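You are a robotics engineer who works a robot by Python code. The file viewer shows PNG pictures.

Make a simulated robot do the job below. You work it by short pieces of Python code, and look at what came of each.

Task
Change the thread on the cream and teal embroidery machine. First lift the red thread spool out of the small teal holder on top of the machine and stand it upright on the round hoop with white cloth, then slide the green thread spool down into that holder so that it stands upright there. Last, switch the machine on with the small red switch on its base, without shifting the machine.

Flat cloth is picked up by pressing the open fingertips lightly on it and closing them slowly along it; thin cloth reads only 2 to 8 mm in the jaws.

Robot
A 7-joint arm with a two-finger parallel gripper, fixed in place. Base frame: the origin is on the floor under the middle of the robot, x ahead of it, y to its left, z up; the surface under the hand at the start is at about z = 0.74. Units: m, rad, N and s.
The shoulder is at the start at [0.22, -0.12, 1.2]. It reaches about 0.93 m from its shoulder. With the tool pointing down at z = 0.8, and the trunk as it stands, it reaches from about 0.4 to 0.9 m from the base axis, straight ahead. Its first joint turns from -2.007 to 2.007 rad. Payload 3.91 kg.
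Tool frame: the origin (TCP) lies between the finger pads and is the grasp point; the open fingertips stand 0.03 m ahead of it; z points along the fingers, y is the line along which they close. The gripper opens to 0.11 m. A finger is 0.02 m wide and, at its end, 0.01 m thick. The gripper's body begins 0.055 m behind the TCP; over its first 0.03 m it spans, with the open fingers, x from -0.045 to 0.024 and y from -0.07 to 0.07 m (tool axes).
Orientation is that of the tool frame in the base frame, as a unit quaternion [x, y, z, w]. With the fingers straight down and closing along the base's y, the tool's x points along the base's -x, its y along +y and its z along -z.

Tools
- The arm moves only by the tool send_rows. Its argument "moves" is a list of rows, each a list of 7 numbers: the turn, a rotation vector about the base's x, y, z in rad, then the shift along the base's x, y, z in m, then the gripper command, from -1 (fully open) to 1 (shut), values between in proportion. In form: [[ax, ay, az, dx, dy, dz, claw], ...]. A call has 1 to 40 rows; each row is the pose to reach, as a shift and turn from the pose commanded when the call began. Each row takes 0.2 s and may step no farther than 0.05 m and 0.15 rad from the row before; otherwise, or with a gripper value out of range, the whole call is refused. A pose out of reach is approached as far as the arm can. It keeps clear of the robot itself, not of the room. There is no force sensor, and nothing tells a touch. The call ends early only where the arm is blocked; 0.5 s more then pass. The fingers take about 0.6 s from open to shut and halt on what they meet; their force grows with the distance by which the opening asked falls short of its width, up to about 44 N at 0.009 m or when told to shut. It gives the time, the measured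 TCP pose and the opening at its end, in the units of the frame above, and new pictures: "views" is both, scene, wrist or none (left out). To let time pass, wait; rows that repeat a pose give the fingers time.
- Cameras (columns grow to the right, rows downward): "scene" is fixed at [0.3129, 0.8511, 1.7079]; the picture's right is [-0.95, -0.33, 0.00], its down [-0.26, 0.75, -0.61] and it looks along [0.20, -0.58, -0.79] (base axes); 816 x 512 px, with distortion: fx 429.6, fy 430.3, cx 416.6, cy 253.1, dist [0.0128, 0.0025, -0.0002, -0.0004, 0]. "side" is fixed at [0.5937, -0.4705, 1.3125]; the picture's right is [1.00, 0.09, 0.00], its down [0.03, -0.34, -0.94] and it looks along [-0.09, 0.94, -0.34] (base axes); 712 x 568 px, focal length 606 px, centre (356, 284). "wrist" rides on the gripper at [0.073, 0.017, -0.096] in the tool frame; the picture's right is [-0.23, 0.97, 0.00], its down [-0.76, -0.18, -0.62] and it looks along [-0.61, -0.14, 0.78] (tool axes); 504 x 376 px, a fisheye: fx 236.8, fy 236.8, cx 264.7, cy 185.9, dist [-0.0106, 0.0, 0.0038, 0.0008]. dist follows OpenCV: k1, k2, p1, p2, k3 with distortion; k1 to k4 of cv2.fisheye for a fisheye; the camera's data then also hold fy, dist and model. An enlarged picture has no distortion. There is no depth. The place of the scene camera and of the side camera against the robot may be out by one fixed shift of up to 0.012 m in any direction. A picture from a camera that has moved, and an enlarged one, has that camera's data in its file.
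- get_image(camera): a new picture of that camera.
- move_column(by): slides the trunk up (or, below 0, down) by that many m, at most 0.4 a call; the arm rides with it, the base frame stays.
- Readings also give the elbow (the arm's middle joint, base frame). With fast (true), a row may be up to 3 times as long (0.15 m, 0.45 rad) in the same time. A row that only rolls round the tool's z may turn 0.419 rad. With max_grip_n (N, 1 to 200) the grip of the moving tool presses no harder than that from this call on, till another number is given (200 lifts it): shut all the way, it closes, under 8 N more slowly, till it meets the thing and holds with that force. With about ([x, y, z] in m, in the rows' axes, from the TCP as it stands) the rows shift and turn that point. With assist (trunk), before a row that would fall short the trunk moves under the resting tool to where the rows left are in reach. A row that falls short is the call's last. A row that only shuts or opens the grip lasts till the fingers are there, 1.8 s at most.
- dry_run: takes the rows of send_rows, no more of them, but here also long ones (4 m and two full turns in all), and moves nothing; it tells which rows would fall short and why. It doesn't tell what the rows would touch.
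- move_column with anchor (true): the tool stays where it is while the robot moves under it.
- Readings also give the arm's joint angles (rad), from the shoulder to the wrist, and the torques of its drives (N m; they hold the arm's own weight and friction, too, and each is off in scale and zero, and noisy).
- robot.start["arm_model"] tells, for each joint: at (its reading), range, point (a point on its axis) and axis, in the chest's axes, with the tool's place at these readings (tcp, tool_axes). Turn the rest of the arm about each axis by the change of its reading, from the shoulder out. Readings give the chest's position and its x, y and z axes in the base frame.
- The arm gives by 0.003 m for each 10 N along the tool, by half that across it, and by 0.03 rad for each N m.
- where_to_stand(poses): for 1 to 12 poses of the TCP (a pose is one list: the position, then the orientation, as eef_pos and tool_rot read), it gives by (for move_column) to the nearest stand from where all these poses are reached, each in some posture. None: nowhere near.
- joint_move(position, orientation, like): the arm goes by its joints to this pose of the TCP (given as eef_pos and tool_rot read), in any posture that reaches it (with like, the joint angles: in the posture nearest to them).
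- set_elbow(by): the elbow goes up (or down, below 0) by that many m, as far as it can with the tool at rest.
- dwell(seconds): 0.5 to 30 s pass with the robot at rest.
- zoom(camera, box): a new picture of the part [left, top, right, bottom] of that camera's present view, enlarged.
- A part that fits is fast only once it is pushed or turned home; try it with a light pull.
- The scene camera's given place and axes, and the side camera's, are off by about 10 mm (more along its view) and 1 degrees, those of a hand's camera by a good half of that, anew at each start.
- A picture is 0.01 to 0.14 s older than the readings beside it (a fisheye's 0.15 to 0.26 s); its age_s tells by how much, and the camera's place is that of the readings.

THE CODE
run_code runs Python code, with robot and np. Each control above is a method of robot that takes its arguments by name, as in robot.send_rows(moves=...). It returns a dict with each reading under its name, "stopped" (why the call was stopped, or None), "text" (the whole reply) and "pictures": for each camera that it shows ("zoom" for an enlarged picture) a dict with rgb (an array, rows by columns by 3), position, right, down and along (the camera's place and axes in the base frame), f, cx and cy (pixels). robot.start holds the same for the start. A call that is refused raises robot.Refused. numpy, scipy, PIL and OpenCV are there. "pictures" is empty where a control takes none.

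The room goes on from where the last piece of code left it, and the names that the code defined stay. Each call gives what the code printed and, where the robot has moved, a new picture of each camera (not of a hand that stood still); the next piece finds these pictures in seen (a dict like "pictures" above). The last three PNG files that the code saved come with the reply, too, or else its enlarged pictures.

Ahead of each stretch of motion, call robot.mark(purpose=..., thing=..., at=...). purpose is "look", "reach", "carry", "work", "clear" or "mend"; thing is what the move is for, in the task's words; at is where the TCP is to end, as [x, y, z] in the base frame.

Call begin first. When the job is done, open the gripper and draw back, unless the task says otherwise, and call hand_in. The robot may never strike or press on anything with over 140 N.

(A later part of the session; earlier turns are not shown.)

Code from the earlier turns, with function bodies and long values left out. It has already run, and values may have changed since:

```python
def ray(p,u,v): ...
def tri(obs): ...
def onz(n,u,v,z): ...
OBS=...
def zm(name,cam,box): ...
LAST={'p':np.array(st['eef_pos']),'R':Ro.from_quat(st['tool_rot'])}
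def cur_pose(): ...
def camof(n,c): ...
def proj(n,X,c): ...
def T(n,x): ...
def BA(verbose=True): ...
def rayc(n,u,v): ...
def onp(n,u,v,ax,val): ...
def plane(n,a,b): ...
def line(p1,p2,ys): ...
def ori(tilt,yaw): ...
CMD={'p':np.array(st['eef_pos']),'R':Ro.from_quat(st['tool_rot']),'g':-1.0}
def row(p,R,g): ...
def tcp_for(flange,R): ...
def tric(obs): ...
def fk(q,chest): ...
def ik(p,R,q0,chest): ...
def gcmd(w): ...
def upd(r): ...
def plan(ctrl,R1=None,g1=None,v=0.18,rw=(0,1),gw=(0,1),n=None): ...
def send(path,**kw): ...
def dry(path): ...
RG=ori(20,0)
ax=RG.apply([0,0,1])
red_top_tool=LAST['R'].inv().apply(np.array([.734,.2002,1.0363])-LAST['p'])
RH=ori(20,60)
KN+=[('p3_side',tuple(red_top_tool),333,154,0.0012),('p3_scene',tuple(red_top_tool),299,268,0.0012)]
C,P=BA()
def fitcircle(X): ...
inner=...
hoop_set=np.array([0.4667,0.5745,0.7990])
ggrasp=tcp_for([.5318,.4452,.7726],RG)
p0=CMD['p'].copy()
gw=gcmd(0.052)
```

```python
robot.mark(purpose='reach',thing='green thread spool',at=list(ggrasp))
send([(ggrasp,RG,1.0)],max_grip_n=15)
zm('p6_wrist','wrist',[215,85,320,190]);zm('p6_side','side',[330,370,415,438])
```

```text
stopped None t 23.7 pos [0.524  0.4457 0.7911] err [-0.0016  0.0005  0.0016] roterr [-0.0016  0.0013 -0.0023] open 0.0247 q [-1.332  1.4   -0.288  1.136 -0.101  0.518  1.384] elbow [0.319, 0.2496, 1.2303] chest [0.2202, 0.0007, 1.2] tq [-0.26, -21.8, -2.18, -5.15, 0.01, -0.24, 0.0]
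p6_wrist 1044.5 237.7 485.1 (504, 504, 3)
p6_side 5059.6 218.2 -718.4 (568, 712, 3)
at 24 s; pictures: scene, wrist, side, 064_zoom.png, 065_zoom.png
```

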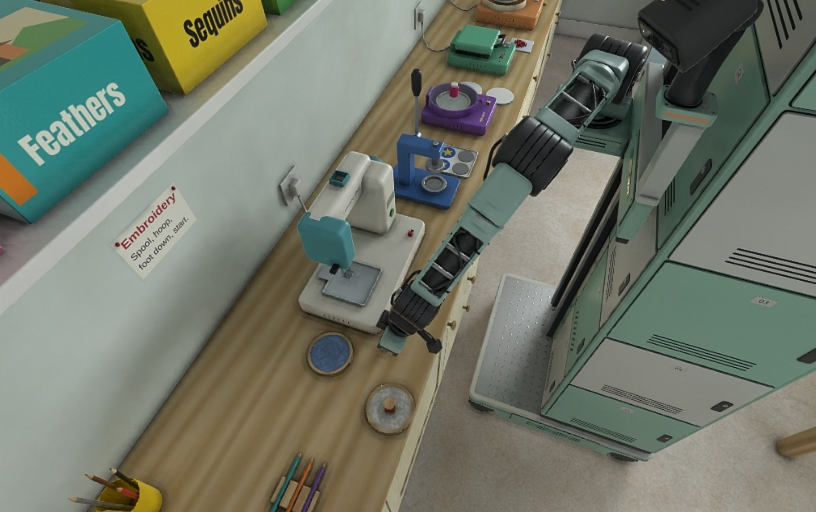

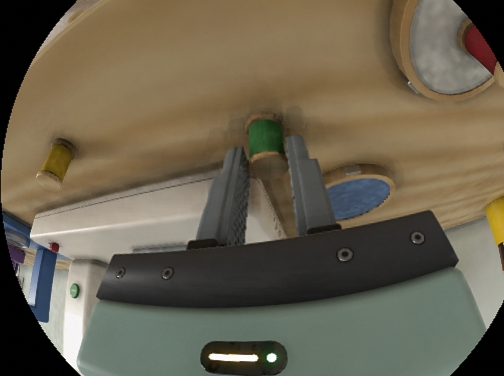

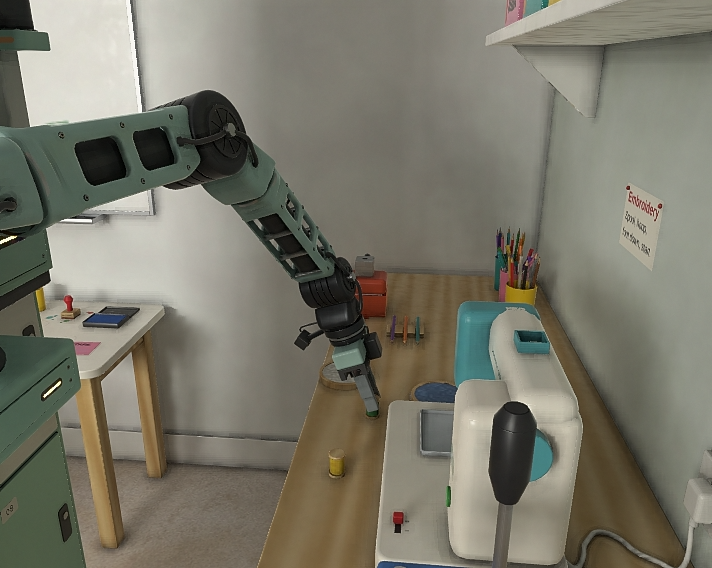

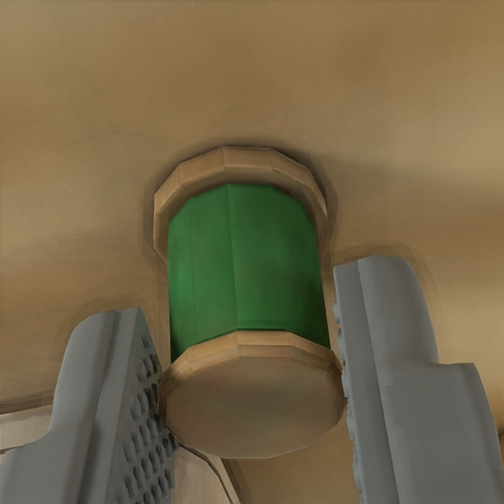

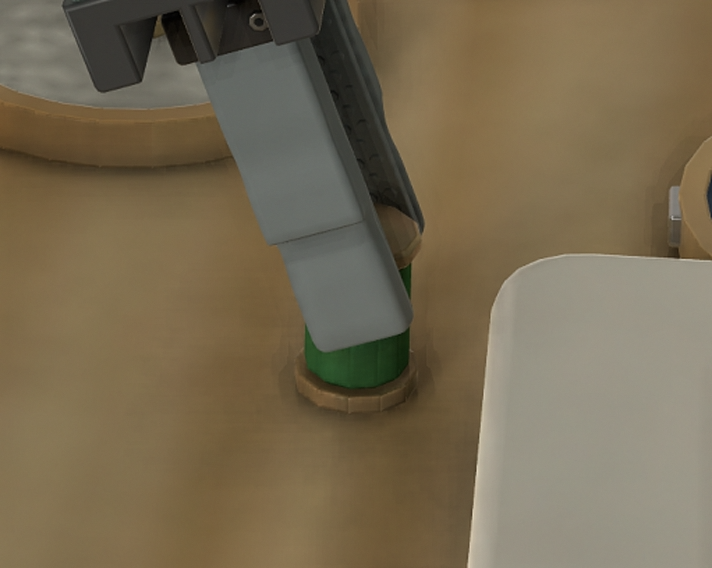

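```python
p0=CMD['p'].copy()
seat=np.array([0.7283,0.2003,1.0505]);over=seat+[0,0,0.022]
path=plan([p0+[0,0,0.09],[0.52,0.36,1.03],[0.58,0.22,1.11],[0.70,0.2003,1.105],over+[0,0,0.018],over],None,v=0.22)
for w in path: print(w[0])
if dry(path):
    robot.mark(purpose='carry',thing='green thread spool',at=list(seat))
    send(path)
    zm('p7_side','side',[490,295,575,363]);zm('p7_wrist','wrist',[215,85,320,190]);zm('p7_scene','scene',[305,152,375,196])
```

```text
[0.5256 0.4452 0.7936]
[0.5256 0.4448 0.8053]
[0.5255 0.4431 0.8237]
[0.5254 0.4392 0.8478]
[0.5252 0.4319 0.8764]
[0.5253 0.4202 0.908 ]
[0.5259 0.4037 0.9412]
[0.5277 0.3825 0.9747]
[0.5316 0.3569 1.0069]
[0.5389 0.3278 1.0365]
[0.5507 0.2965 1.0621]
[0.5682 0.2652 1.0826]
[0.5927 0.2377 1.0969]
[0.6237 0.219  1.1042]
[0.6557 0.2088 1.1053]
[0.6846 0.2039 1.1026]
[0.7083 0.2014 1.0971]
[0.7236 0.2004 1.0873]
[0.728  0.2003 1.0766]
[0.7283 0.2003 1.0725]
20 every row is in reach
stopped None t 28.7 pos [0.7281 0.2    1.0732] err [-0.0002 -0.0003  0.0007] roterr [-0.0016  0.0033 -0.0023] open 0.0247 q [-0.78   0.691 -0.215  1.646 -0.131  0.538  0.74 ] elbow [0.42, 0.0659, 1.47] chest [0.2211, -0.0006, 1.1971] tq [-0.33, -19.02, -1.63, -6.54, -0.15, -0.49, 0.01]
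p7_side 5059.6 -1118.3 -91.9 (568, 712, 3)
p7_wrist 1044.5 237.7 485.1 (504, 504, 3)
p7_scene 4986.7 1295.5 1170.6 (510, 816, 3)
at 29 s; pictures: scene, wrist, side, 069_zoom.png, 070_zoom.png, 071_zoom.png
```

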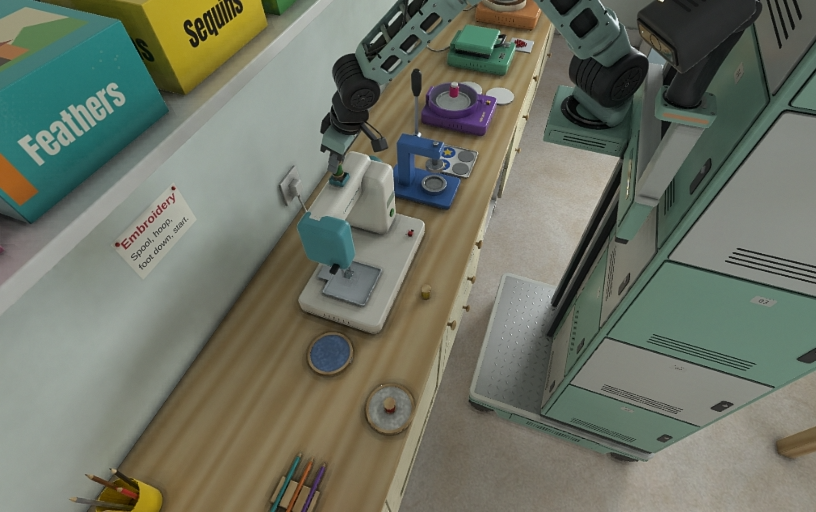

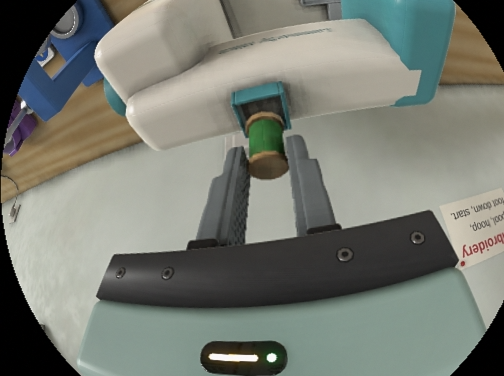

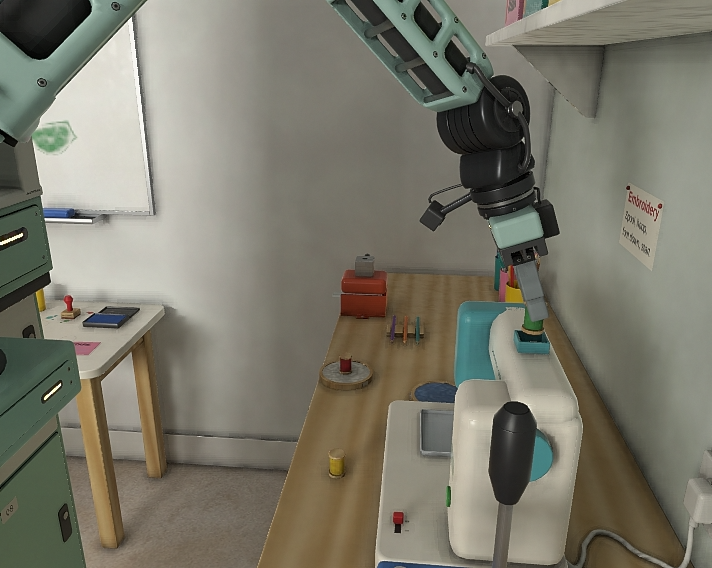

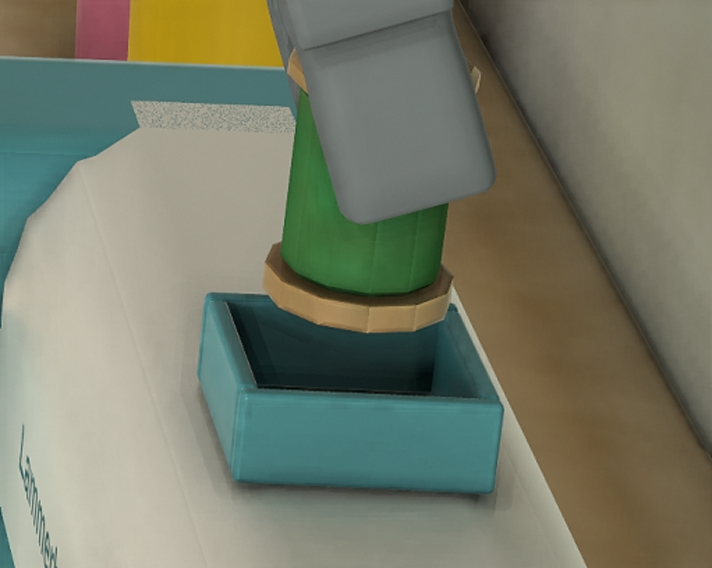

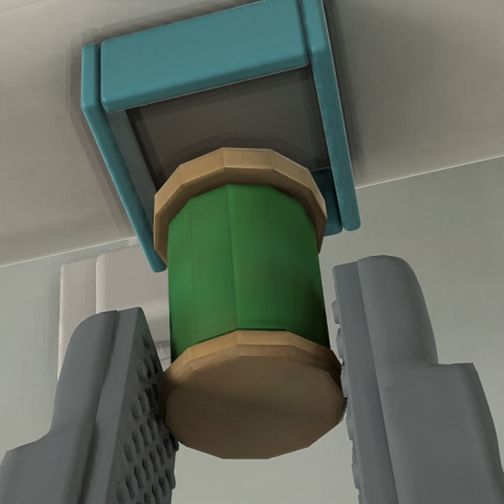

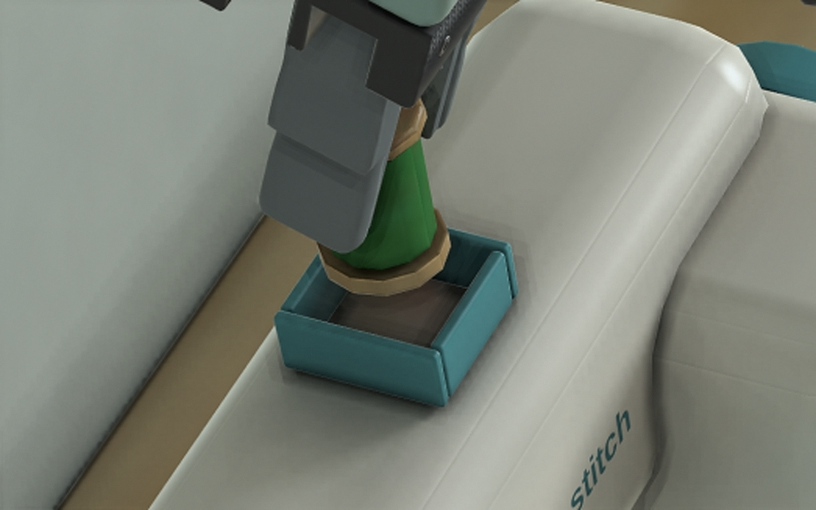

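```python
rim={'p7_side':[(205,293),(459,304),(504,401),(238,389)],'p7_scene':[(274,315),(441,353),(513,243)],'p7_wrist':[(81,106),(157,272),(360,228)]}
for n,pts in rim.items(): print(n,[onp(n,u,v,2,1.0135) for u,v in pts])
foot={'p7_side':[(264,283),(277,308),(318,325),(367,333),(413,331),(446,318)],
'p7_scene':[(326,278),(355,292),(387,295),(420,287),(443,268),(451,244)],
'p7_wrist':[(154,197),(178,166),(222,148),(270,150),(306,168),(326,198)]}
for z in (1.020,1.0215,1.023):
    print(z,[fitcircle([onp(n,u,v,2,z) for u,v in pts]) for n,pts in foot.items()])
print('side x of foot/top',[onp('p7_side',u,v,1,.2003) for u,v in [(264,270),(453,288),(287,68),(481,78)]])
```

```text
p7_side [array([0.7168, 0.2174, 1.0135]), array([0.7529, 0.2174, 1.0135]), array([0.7528, 0.1845, 1.0135]), array([0.7166, 0.1845, 1.0135])]
p7_scene [array([0.753 , 0.218 , 1.0135]), array([0.7169, 0.2166, 1.0135]), array([0.7169, 0.183 , 1.0135])]
p7_wrist [array([0.7174, 0.1834, 1.0135]), array([0.7522, 0.1842, 1.0135]), array([0.7521, 0.2185, 1.0135])]
1.02 [(array([0.7353, 0.2037]), np.float64(0.01286910417699765)), (array([0.7365, 0.1995]), np.float64(0.013309040043436028)), (array([0.738 , 0.2008]), np.float64(0.013334530876530975))]
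1.0215 [(array([0.7346, 0.2003]), np.float64(0.012803460665495392)), (array([0.7356, 0.2009]), np.float64(0.013279958767626259)), (array([0.7366, 0.201 ]), np.float64(0.013163050585153623))]
1.023 [(array([0.7338, 0.1968]), np.float64(0.012737817154012314)), (array([0.7347, 0.2023]), np.float64(0.013250877491897281)), (array([0.7352, 0.2012]), np.float64(0.01299157029375304))]
side x of foot/top [array([0.7215, 0.2003, 1.0249]), array([0.7478, 0.2003, 1.0234]), array([0.7217, 0.2003, 1.0556]), array([0.7482, 0.2003, 1.0552])]
at 29 s; pictures: none, as the robot has not moved
```

```python
seat=np.array([0.7283,0.2002,1.0500])
robot.mark(purpose='carry',thing='green thread spool',at=list(seat))
send(plan([seat],n=6))
zm('p8_side','side',[490,295,575,363]);zm('p8_wrist','wrist',[215,85,320,190])
```

```text
stopped None t 30.2 pos [0.727  0.1993 1.052 ] err [-0.0013 -0.0009  0.002 ] roterr [-0.0016  0.0033 -0.0023] open 0.0247 q [-0.785  0.724 -0.218  1.66  -0.131  0.492  0.75 ] elbow [0.4241, 0.0745, 1.4624] chest [0.2211, -0.0006, 1.1971] tq [0.66, -18.33, -1.63, -6.62, -0.04, -0.45, -0.01]
p8_side 5059.6 -1118.3 -91.9 (568, 712, 3)
p8_wrist 1044.5 237.7 485.1 (504, 504, 3)
at 30 s; pictures: scene, wrist, side, 074_zoom.png, 075_zoom.png
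```

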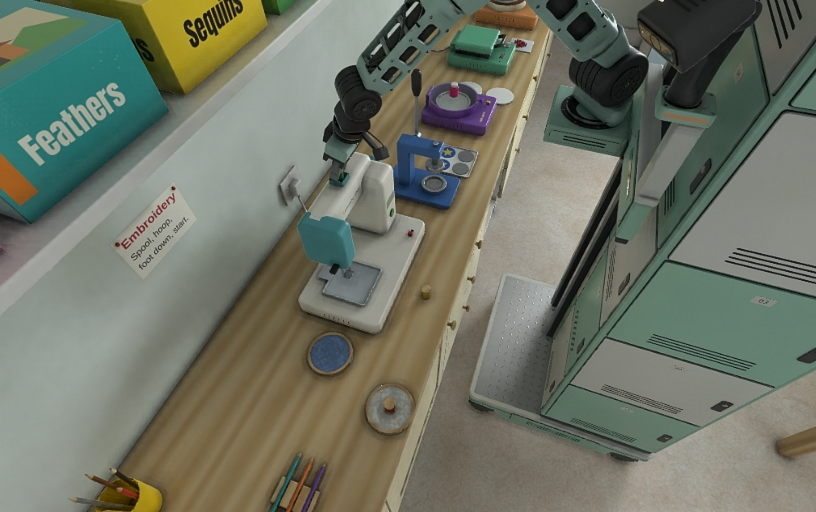

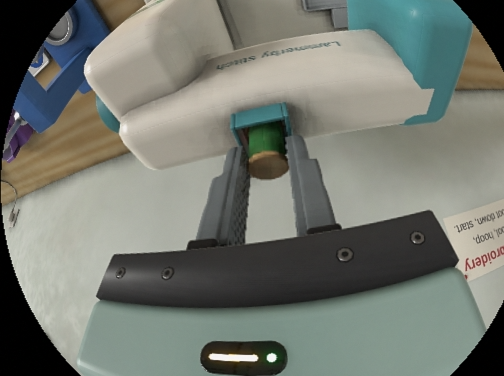

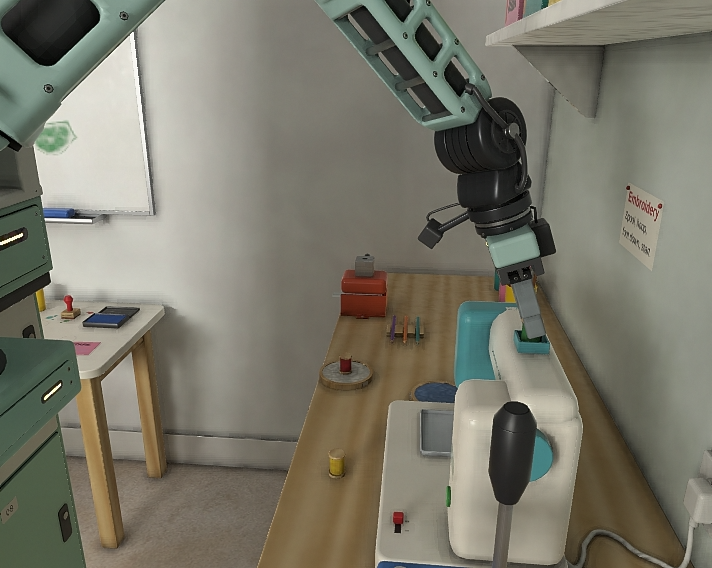

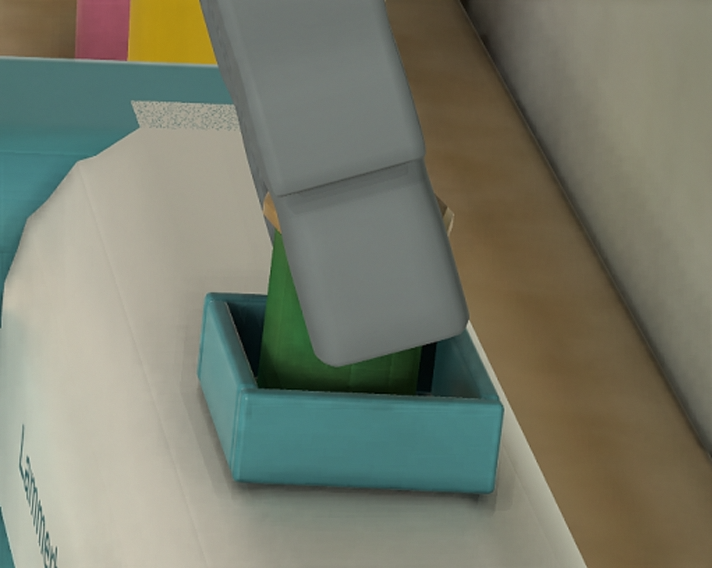

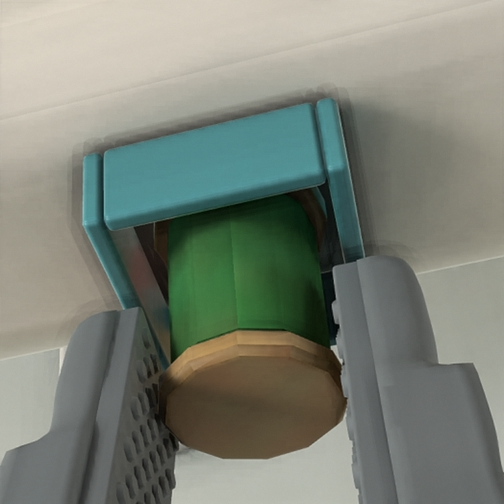

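```python
p0=CMD['p'].copy();gw=gcmd(0.05)
RS=ori(12,0);axs=RS.apply([0,0,1])
def tcp_tip(tip): return np.array(tip)-0.03*axs
spre=tcp_tip([0.586,0.163,0.800]);print(spre)
robot.mark(purpose='clear',thing='green thread spool',at=list(p0-0.04*ax))
send([(p0,RG,gw)])
if LAST['r']['opening']>0.045:
    path=plan([p0-0.035*ax,p0+[-0.06,0,0.055],[0.58,0.185,1.10],[0.555,0.17,0.98],spre+[-0.012,0,0.06],spre],RS,gcmd(0.0),v=0.2,rw=(0.3,0.85),gw=(0.3,0.7))
    for w in path: print(w[0],round(np.degrees((w[1]*RG.inv()).magnitude())),round(w[2],2))
    if dry(path):
        robot.mark(purpose='reach',thing='small red switch',at=list(spre))
        send(path)
        zm('p9_side','side',[360,480,445,548]);zm('p9_wrist','wrist',[180,85,300,205]);zm('p9_hs','side',[490,295,575,363])
```

```text
[0.5798 0.163  0.8293]
stopped None t 31.0 pos [0.7271 0.1989 1.052 ] err [-0.0012 -0.0013  0.002 ] roterr [-0.0016  0.0033 -0.0023] open 0.0501 q [-0.784  0.724 -0.216  1.66  -0.131  0.492  0.749] elbow [0.4262, 0.0704, 1.4623] chest [0.2211, -0.0006, 1.197] tq [0.23, -18.64, -1.41, -6.62, -0.05, -0.38, 0.02]
[0.7266 0.2002 1.0544] 0 0.09
[0.7203 0.2002 1.0664] 0 0.09
[0.7064 0.2    1.082 ] 0 0.09
[0.6825 0.199  1.0945] 0 0.09
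[0.651  0.1961 1.1005] 0 0.09
[0.6159 0.1906 1.097 ] 0 0.13
[0.5859 0.1837 1.0751] 1 0.33
[0.5703 0.1779 1.0394] 2 0.55
[0.5637 0.1732 1.0006] 4 0.76
[0.5623 0.1693 0.9624] 6 0.96
[0.5644 0.1664 0.9267] 8 1.0
[0.5682 0.1645 0.8948] 8 1.0
[0.5725 0.1635 0.8679] 8 1.0
[0.5763 0.1631 0.8473] 8 1.0
[0.5788 0.163  0.834 ] 8 1.0
[0.5798 0.163  0.8293] 8 1.0
16 every row is in reach
stopped None t 34.7 pos [0.5777 0.1627 0.8298] err [-0.0021 -0.0003  0.0005] roterr [-0.002   0.0012 -0.0002] open 0.0179 q [-0.89   1.04  -0.182  1.995 -0.133 -0.03   0.942] elbow [0.446, 0.1447, 1.3612] chest [0.2209, -0.0005, 1.1971] tq [-0.06, -18.79, -1.32, -2.63, -0.02, -0.24, -0.11]
p9_side 5059.6 -32.4 -1637.2 (568, 712, 3)
p9_wrist 895.8 359.8 428.1 (504, 504, 3)
p9_hs 5059.6 -1118.3 -91.9 (568, 712, 3)
at 35 s; pictures: scene, wrist, side, 080_zoom.png, 081_zoom.png, 082_zoom.png
```

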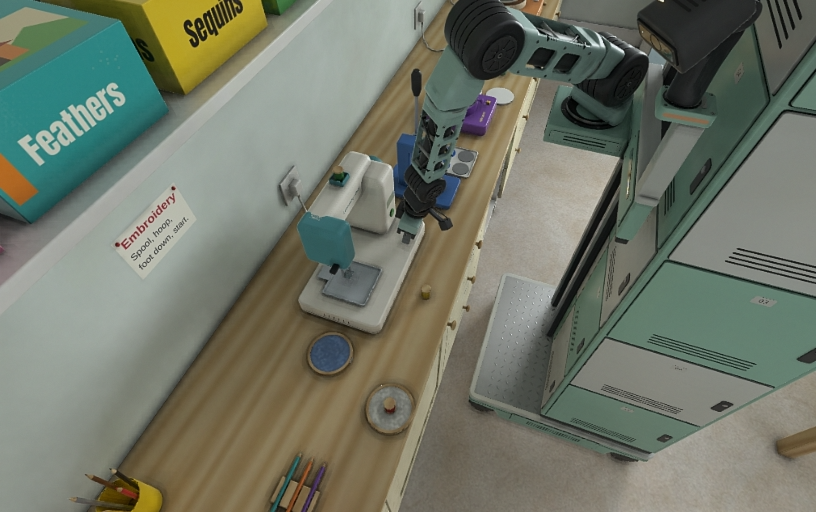

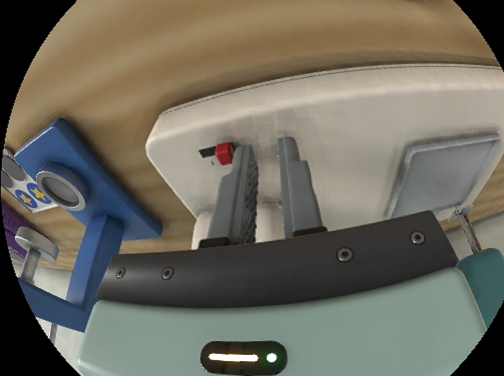

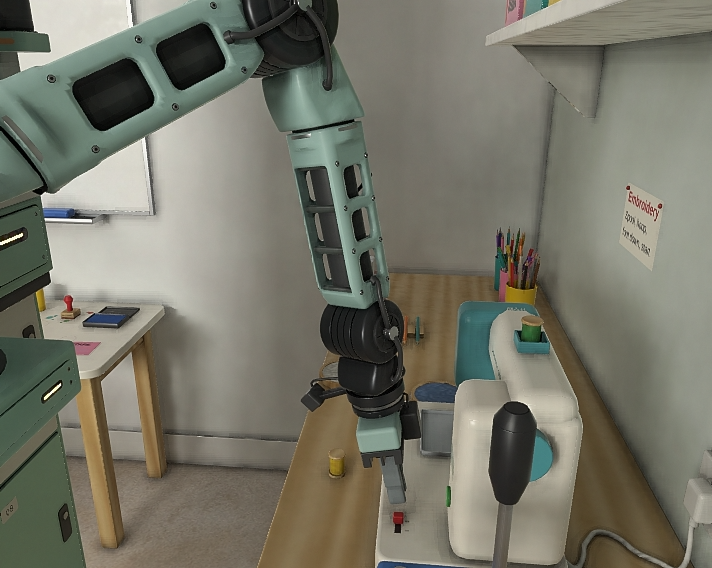

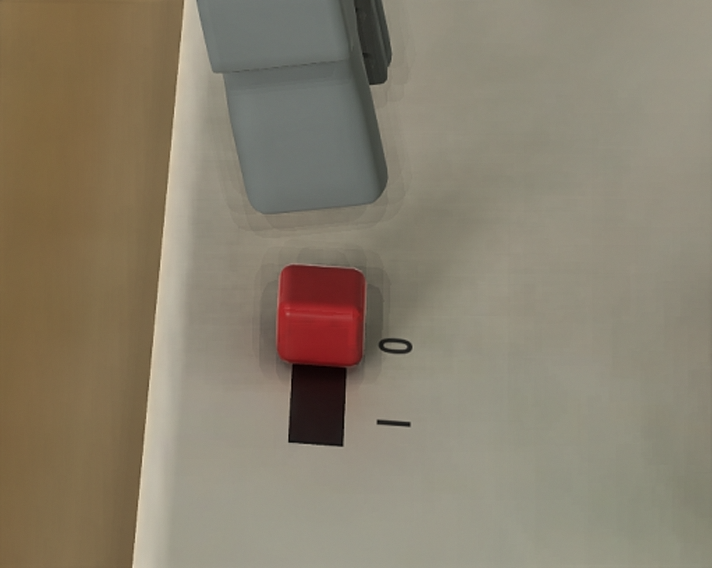

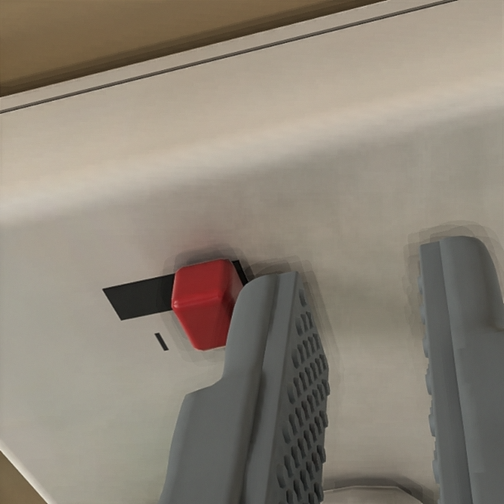

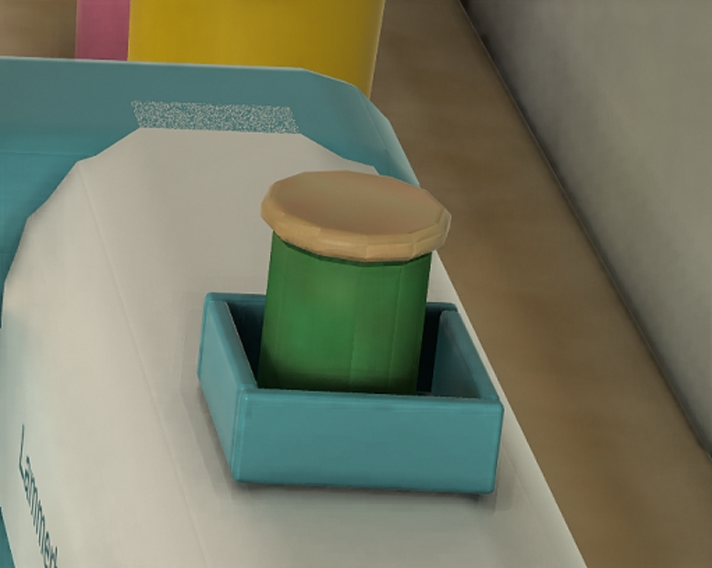

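```python
r=robot.get_image(camera='wrist');print(r['text'])
OBS['I']+=[('p9_wrist',161.5,341.5)]
OBS['slot_a']=[('p9_side',289,442),('s_scene',446,322),('p9_wrist',103,289)]
OBS['slot_b']=[('p9_side',343,446),('s_scene',420,317),('p9_wrist',121,320)]
OBS['sw']+=[('p9_wrist',202,326)]
C,P=BA()
zt=P['sw'][2]
print('knob top',[onp('p9_side',u,v,2,zt) for u,v in [(281,265),(365,268),(280,312),(364,316)]])
print('knob foot',[onp('p9_side',u,v,2,P['I'][2]) for u,v in [(320,366)]])
print('finger',[onp('p9_side',u,v,1,.1627-.009-.007) for u,v in [(255,213),(378,203)]],T('p9_side',[.01,-.016,.03]),T('p9_side',[-.01,-.016,.03]))
```

```text
taken
cost 21.89780754595035 142
[[-0.0034 -0.0018  0.0012 -0.0011 -0.0027 -0.006 ]
 [ 0.0025 -0.0135 -0.0005 -0.0211 -0.0073 -0.0079]
 [ 0.0012 -0.0007  0.0012 -0.0047 -0.0071 -0.0004]]
known [ 0.6 -0.5  1.   0.2 -1.6 -0.4 -1.5 -0.2  0.1 -0.3 -0.2 -0.2  0.7  0.
 -0.3 -0.   0.2 -0.5 -0.4 -0.  -0.7  0.9  1.2 -0.5  1.5  0.3 -0.3  0.
  0.5 -0.3 -0.6 -0.6  0.6 -1.4 -0.4 -0.8  0.4 -0.1  1.3 -1. ]
red [0.7344 0.2003 1.0354] [0.0007 0.0006 0.0007] [-0.2  0.6  1.   0.8  0.2  1.   0.2  0.8]
green [0.5311 0.4456 0.7746] [0.0007 0.0004 0.0008] [ 0.1  0.8  0.   0.4  1.1 -0.3 -0.5  0.2]
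hoop [0.4685 0.5828 0.75  ] [0.0007 0.0007 0.0012] [-0.5 -0.4  0.3  0.8 -0.4  0.7]
sw [0.5847 0.1355 0.7954] [0.0007 0.0006 0.0009] [-0.2  0.2  0.2 -0.2 -0.1  0.2  0.6  0. ]
I [0.5962 0.1213 0.7847] [0.0007 0.0006 0.0009] [ 0.2 -0.  -0.2 -0.   0.3 -0.6 -0.4  0.4]
O [0.5963 0.1372 0.7848] [0.0007 0.0007 0.001 ] [ 0.3 -0.1 -0.1 -0.3  0.  -0.6]
h_ll [0.717  0.1834 1.0135] [0.0007 0.0006 0.0007] [ 0.4  0.1  0.2 -0.3 -0.6 -0.2  0.9 -0.2]
h_lh [0.7168 0.2176 1.0133] [0.0007 0.0006 0.0008] [-0.4 -0.  -1.2 -0.6 -0.4 -0.8]
h_hh [0.7523 0.2178 1.013 ] [0.0007 0.0006 0.0007] [-0.3  0.3 -0.   0.3 -0.1  1.1  0.  -0.4]
clasp [0.5101 0.5459 0.7498] [0.0008 0.0007 0.0012] [ 0.3 -0.  -0.6 -0.4 -0.1 -0.7]
slot_a [0.5812 0.1162 0.7845] [0.0007 0.0007 0.0009] [-0.  -0.1 -0.3  0.7 -0.7  0.3]
slot_b [0.5891 0.1164 0.7844] [0.0007 0.0007 0.0009] [ 0.2 -0.1  0.1  0.3 -0.2  0.2]
knob top [array([0.5788, 0.1401, 0.7954]), array([0.5912, 0.1407, 0.7954]), array([0.579 , 0.1301, 0.7954]), array([0.5913, 0.1305, 0.7954])]
knob foot [array([0.5851, 0.1318, 0.7847])]
finger [array([0.5745, 0.1467, 0.799 ]), array([0.5927, 0.1467, 0.8024])] [0.5741 0.1466 0.7984] [0.5937 0.1466 0.8025]
at 35 s; pictures: none, as the robot has not moved
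```

```python
s0=np.array([0.581,0.1625,0.8180])
robot.mark(purpose='reach',thing='small red switch',at=list(s0))
send(plan([s0],n=4),max_grip_n=200)
zm('p10_side','side',[360,480,445,548]);zm('p10_wrist','wrist',[180,85,300,205])
```

```text
stopped None t 36.6 pos [0.5779 0.1627 0.82  ] err [-0.0031  0.0002  0.002 ] roterr [-0.0038  0.0051 -0.0024] open 0.0002 q [-0.883  1.068 -0.178  1.979 -0.129 -0.04   0.939] elbow [0.4488, 0.1486, 1.3472] chest [0.221, -0.0005, 1.1971] tq [-0.37, -18.64, -1.81, -2.29, 0.06, -0.2, -0.01]
p10_side 5059.6 -32.4 -1637.2 (568, 712, 3)
p10_wrist 895.8 359.8 428.1 (504, 504, 3)
at 37 s; pictures: scene, wrist, side, 086_zoom.png, 087_zoom.png
```

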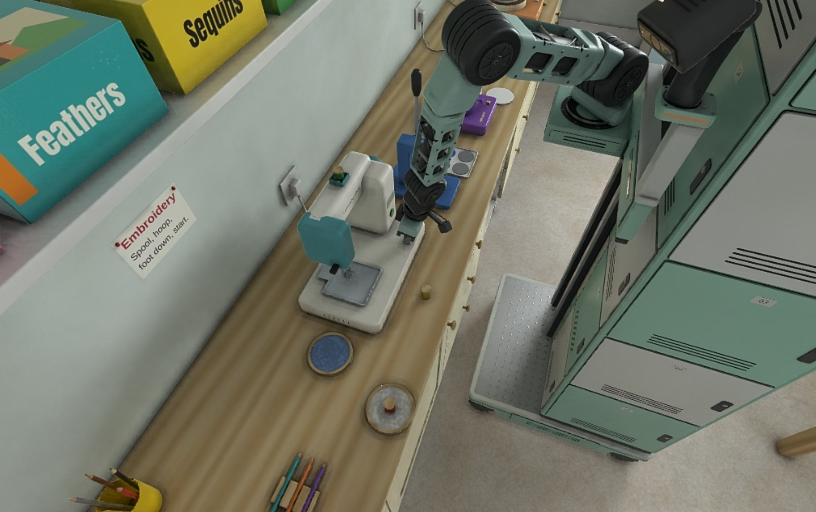

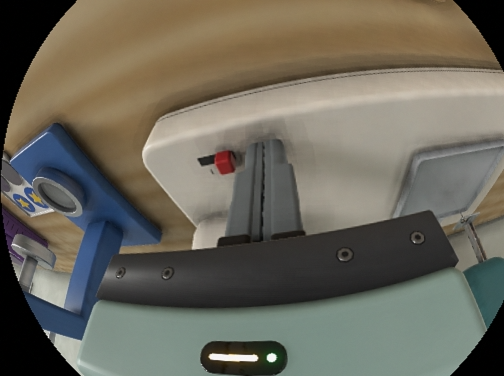

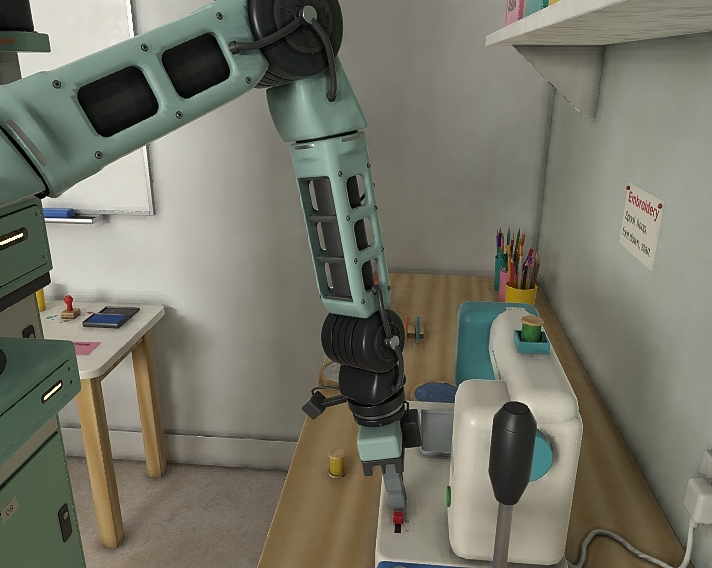

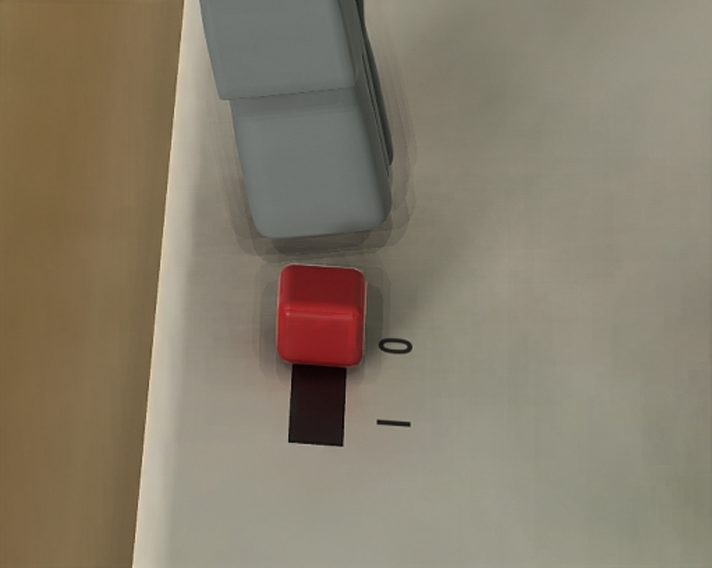

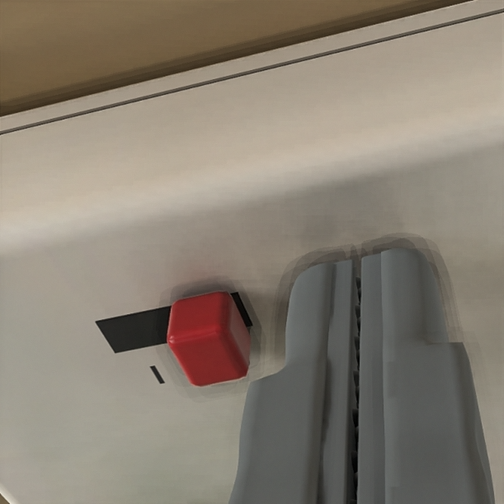

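```python
s1=np.array([0.581,0.1345,0.8173])
robot.mark(purpose='work',thing='small red switch',at=list(s1))
send(plan([[0.581,0.155,0.8173],s1],n=8))
zm('p11_side','side',[360,490,445,558]);zm('p11_wrist','wrist',[180,85,300,205])
```

```text
stopped None t 38.5 pos [0.5786 0.1352 0.8185] err [-0.0024  0.0007  0.0012] roterr [-0.002   0.0051 -0.0002] open 0.0002 q [-0.84   1.061 -0.18   2.035 -0.15  -0.098  0.913] elbow [0.4574, 0.1377, 1.3526] chest [0.221, -0.0004, 1.197] tq [1.31, -18.36, -2.46, -0.6, -0.03, 0.16, -0.06]
p11_side 5059.6 -32.4 -1720.7 (568, 712, 3)
p11_wrist 895.8 359.8 428.1 (504, 504, 3)
at 39 s; pictures: scene, wrist, side, 090_zoom.png, 091_zoom.png
```

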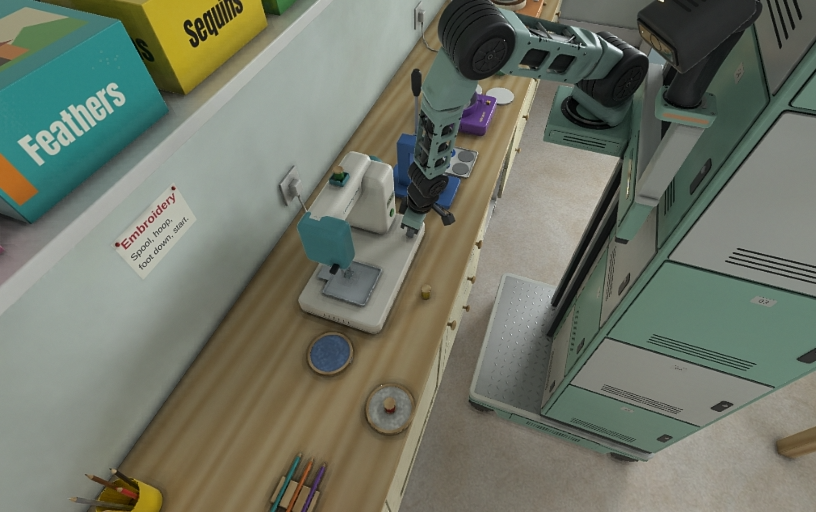

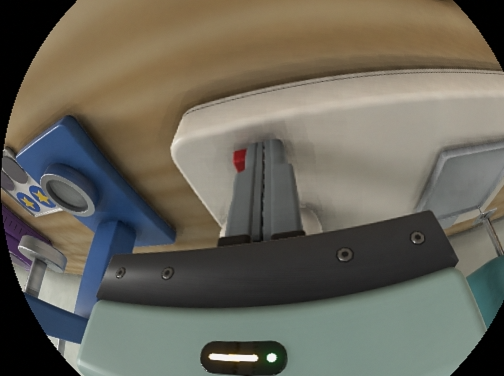

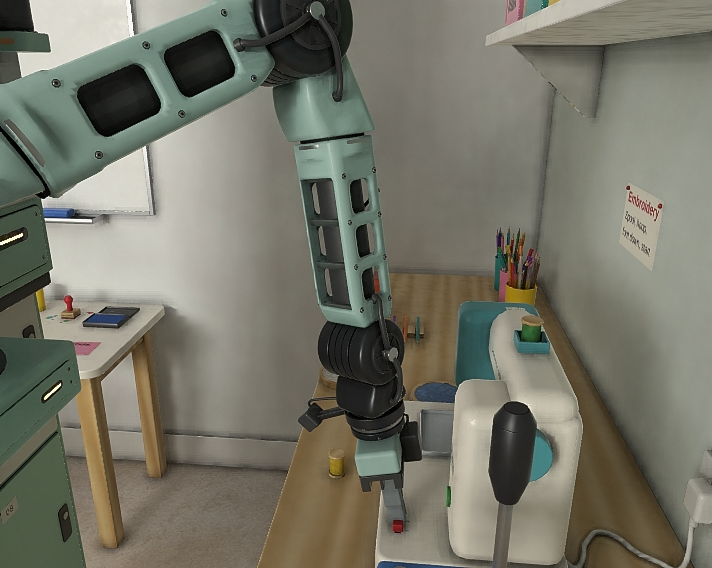

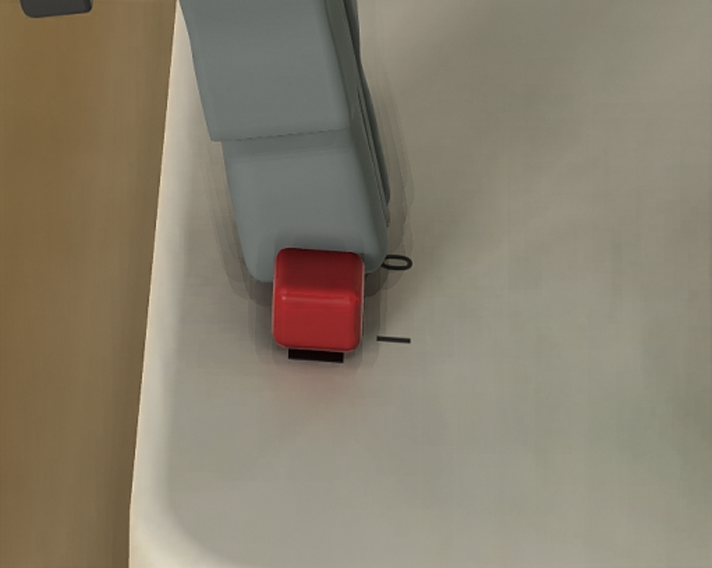

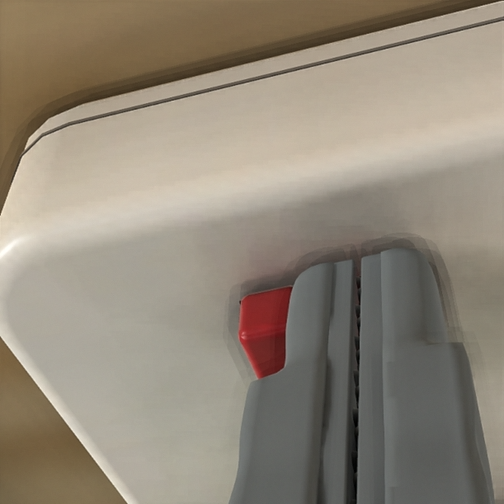

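```python
c0=tric([('p9_side',321.5,315.5),('s_scene',410.5,357),('p10_wrist',208.5,339)]);print('knob centre before',c0)
print('now',onp('p11_side',318.5,299,2,c0[0][2]),'before',onp('p9_side',321.5,315.5,2,c0[0][2]))
print('slot +y end',onp('s_scene',391,382,2,.7845),onp('s_scene',416,387,2,.7845),onp('p10_wrist',238,292,2,.7845),'-y end',onp('s_scene',420,317,2,.7845),onp('s_scene',446,322,2,.7845),onp('p10_wrist',95,321,2,.7845))
zm('p11_scene','scene',[370,185,450,240]);zm('p11_m','scene',[290,140,450,340])
```

```text
knob centre before (array([0.5847, 0.1355, 0.7898]), [0.0008, 0.0005, 0.0011])
now [0.5851 0.1226 0.7898] before [0.585  0.1365 0.7898]
slot +y end [0.5887 0.1428 0.7845] [0.5811 0.1421 0.7845] [0.5794 0.1413 0.7845] -y end [0.5892 0.1162 0.7845] [0.5812 0.1155 0.7845] [0.5792 0.1157 0.7845]
p11_scene 3990.8 469.3 631.2 (510, 816, 3)
p11_m 1098.1 526.8 288.2 (510, 816, 3)
at 39 s; pictures: 093_zoom.png, 094_zoom.png
```

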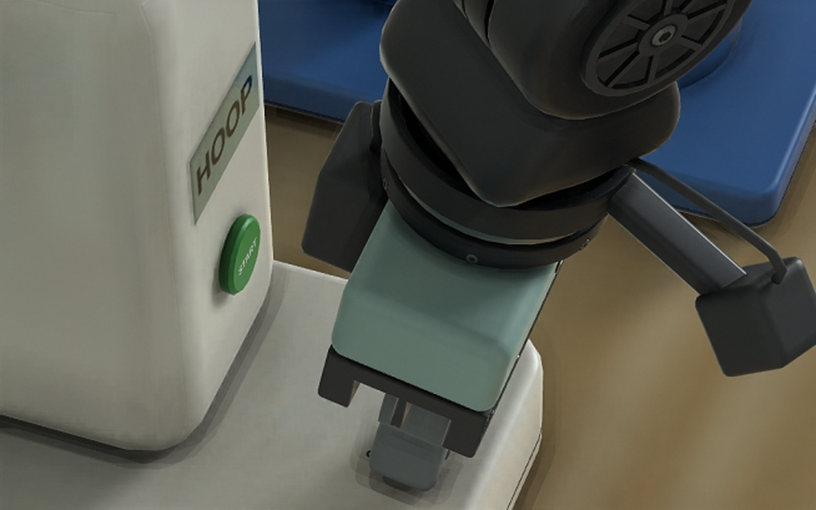

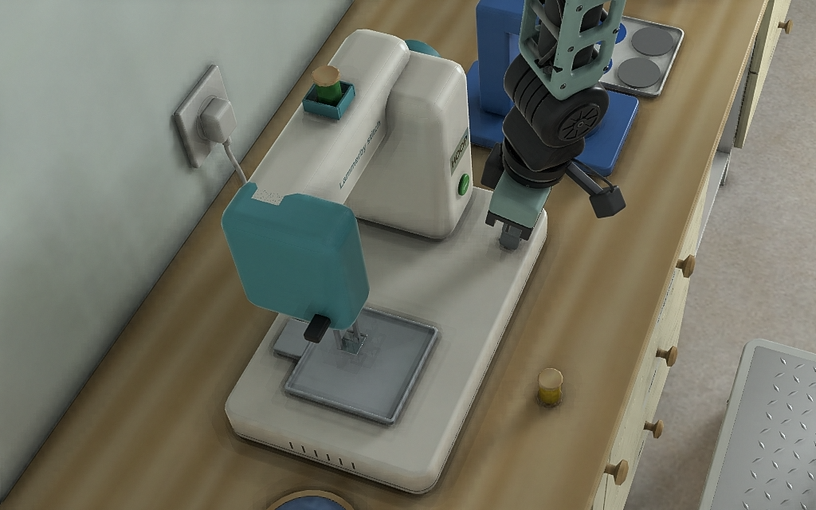

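```python
p0=CMD['p'].copy();end=np.array([0.49,0.19,1.02])
path=plan([p0+[0,0.010,0.012],p0+[-0.015,0.025,0.09],end],None,-1.0,v=0.18,gw=(0.25,0.9))
if dry(path):
    robot.mark(purpose='clear',thing='small red switch',at=list(end))
    send(path)
    zm('e_scene','scene',[290,140,450,250]);zm('e_side','side',[300,290,590,568]);zm('e_hoop','scene',[320,325,480,440])
```

```text
10 every row is in reach
stopped None t 41.6 pos [0.4879 0.1907 1.0216] err [-0.0021  0.0007  0.0016] roterr [0.002  0.0031 0.0002] open 0.109 q [-1.159  0.508 -0.257  2.238 -0.148  0.288  1.08 ] elbow [0.3149, 0.0748, 1.5169] chest [0.2208, -0.001, 1.1993] tq [0.52, -13.47, -0.84, -4.43, 0.0, -0.27, -0.09]
e_scene 1996.9 624.1 524.2 (510, 816, 3)
e_side 1237.6 174.2 -12.3 (568, 712, 3)
e_hoop 1915.2 481.8 -320.0 (510, 816, 3)
at 42 s; pictures: scene, wrist, side, 097_zoom.png, 098_zoom.png, 099_zoom.png
```

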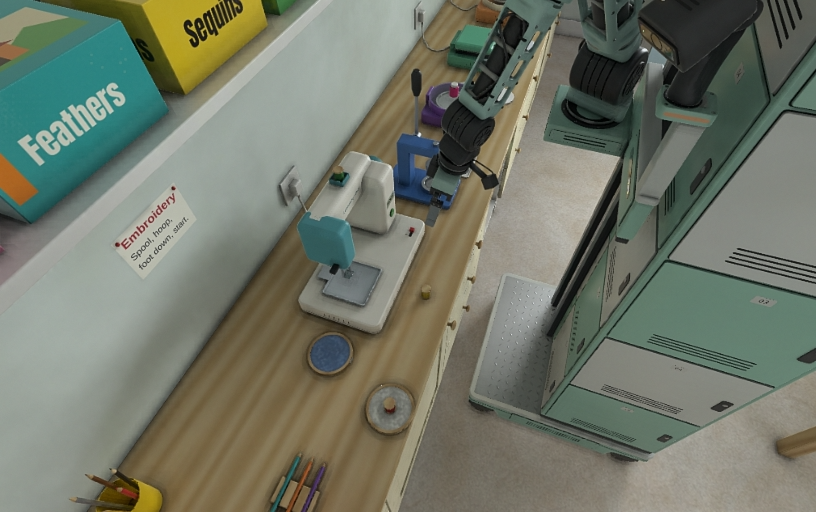

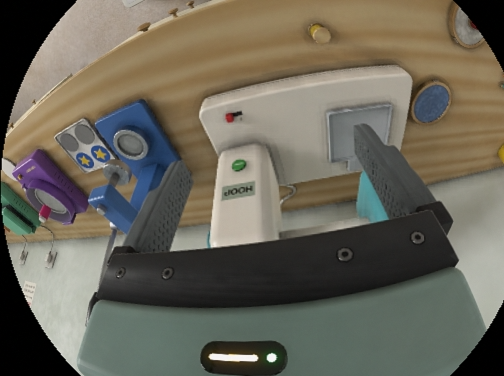

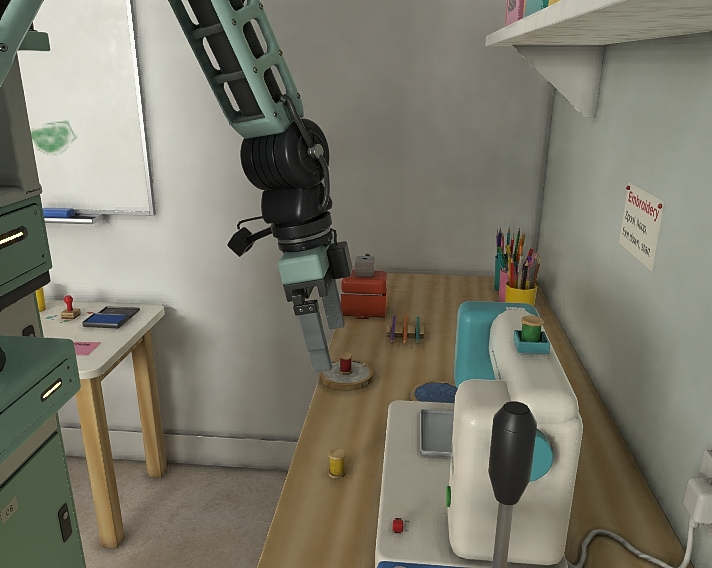

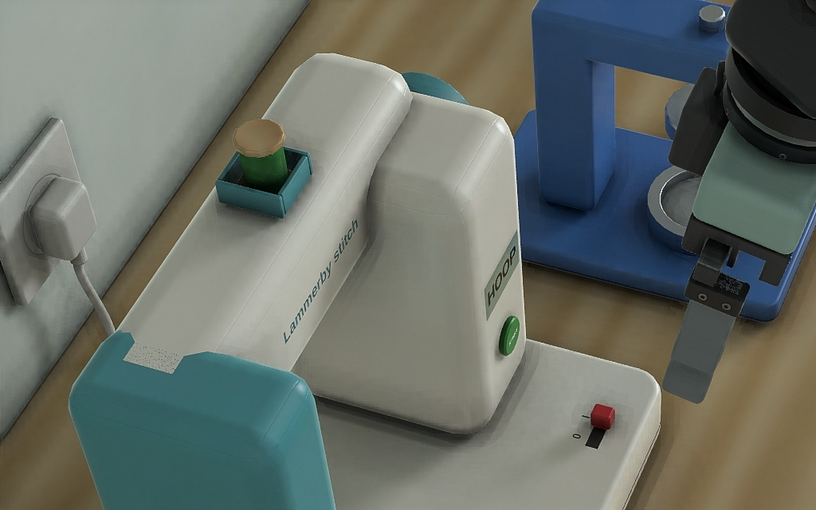

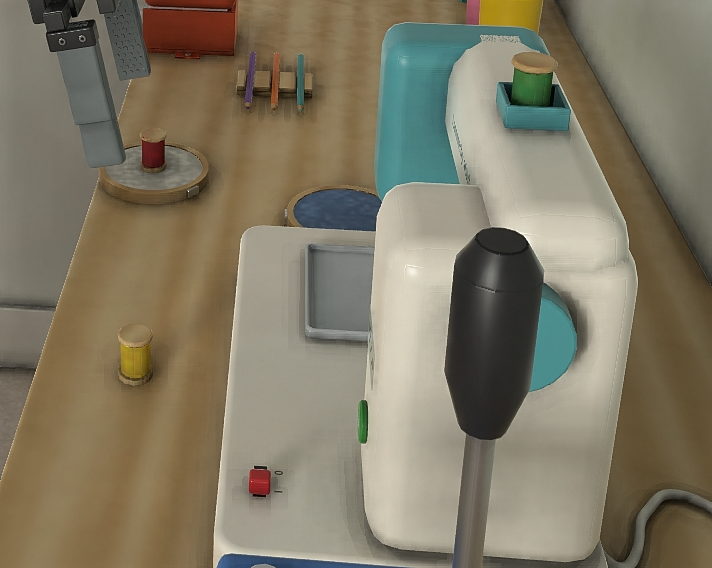

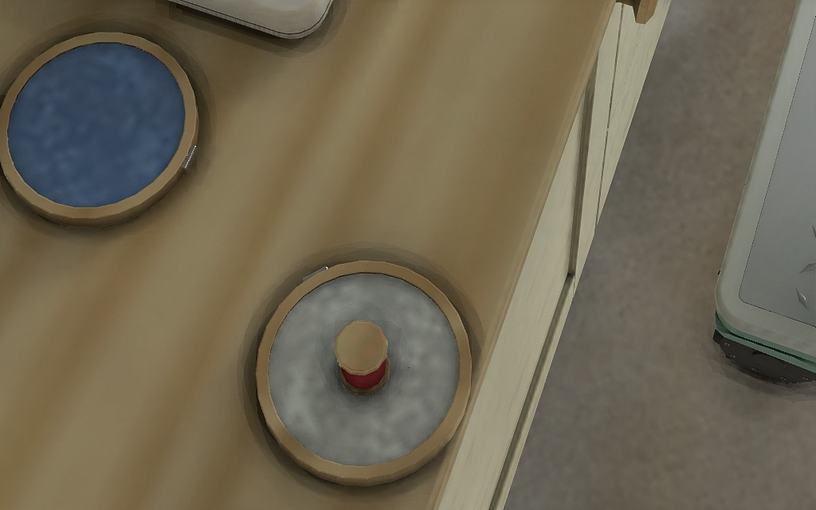

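Request:
hand_in()

```text
Handed in.
```

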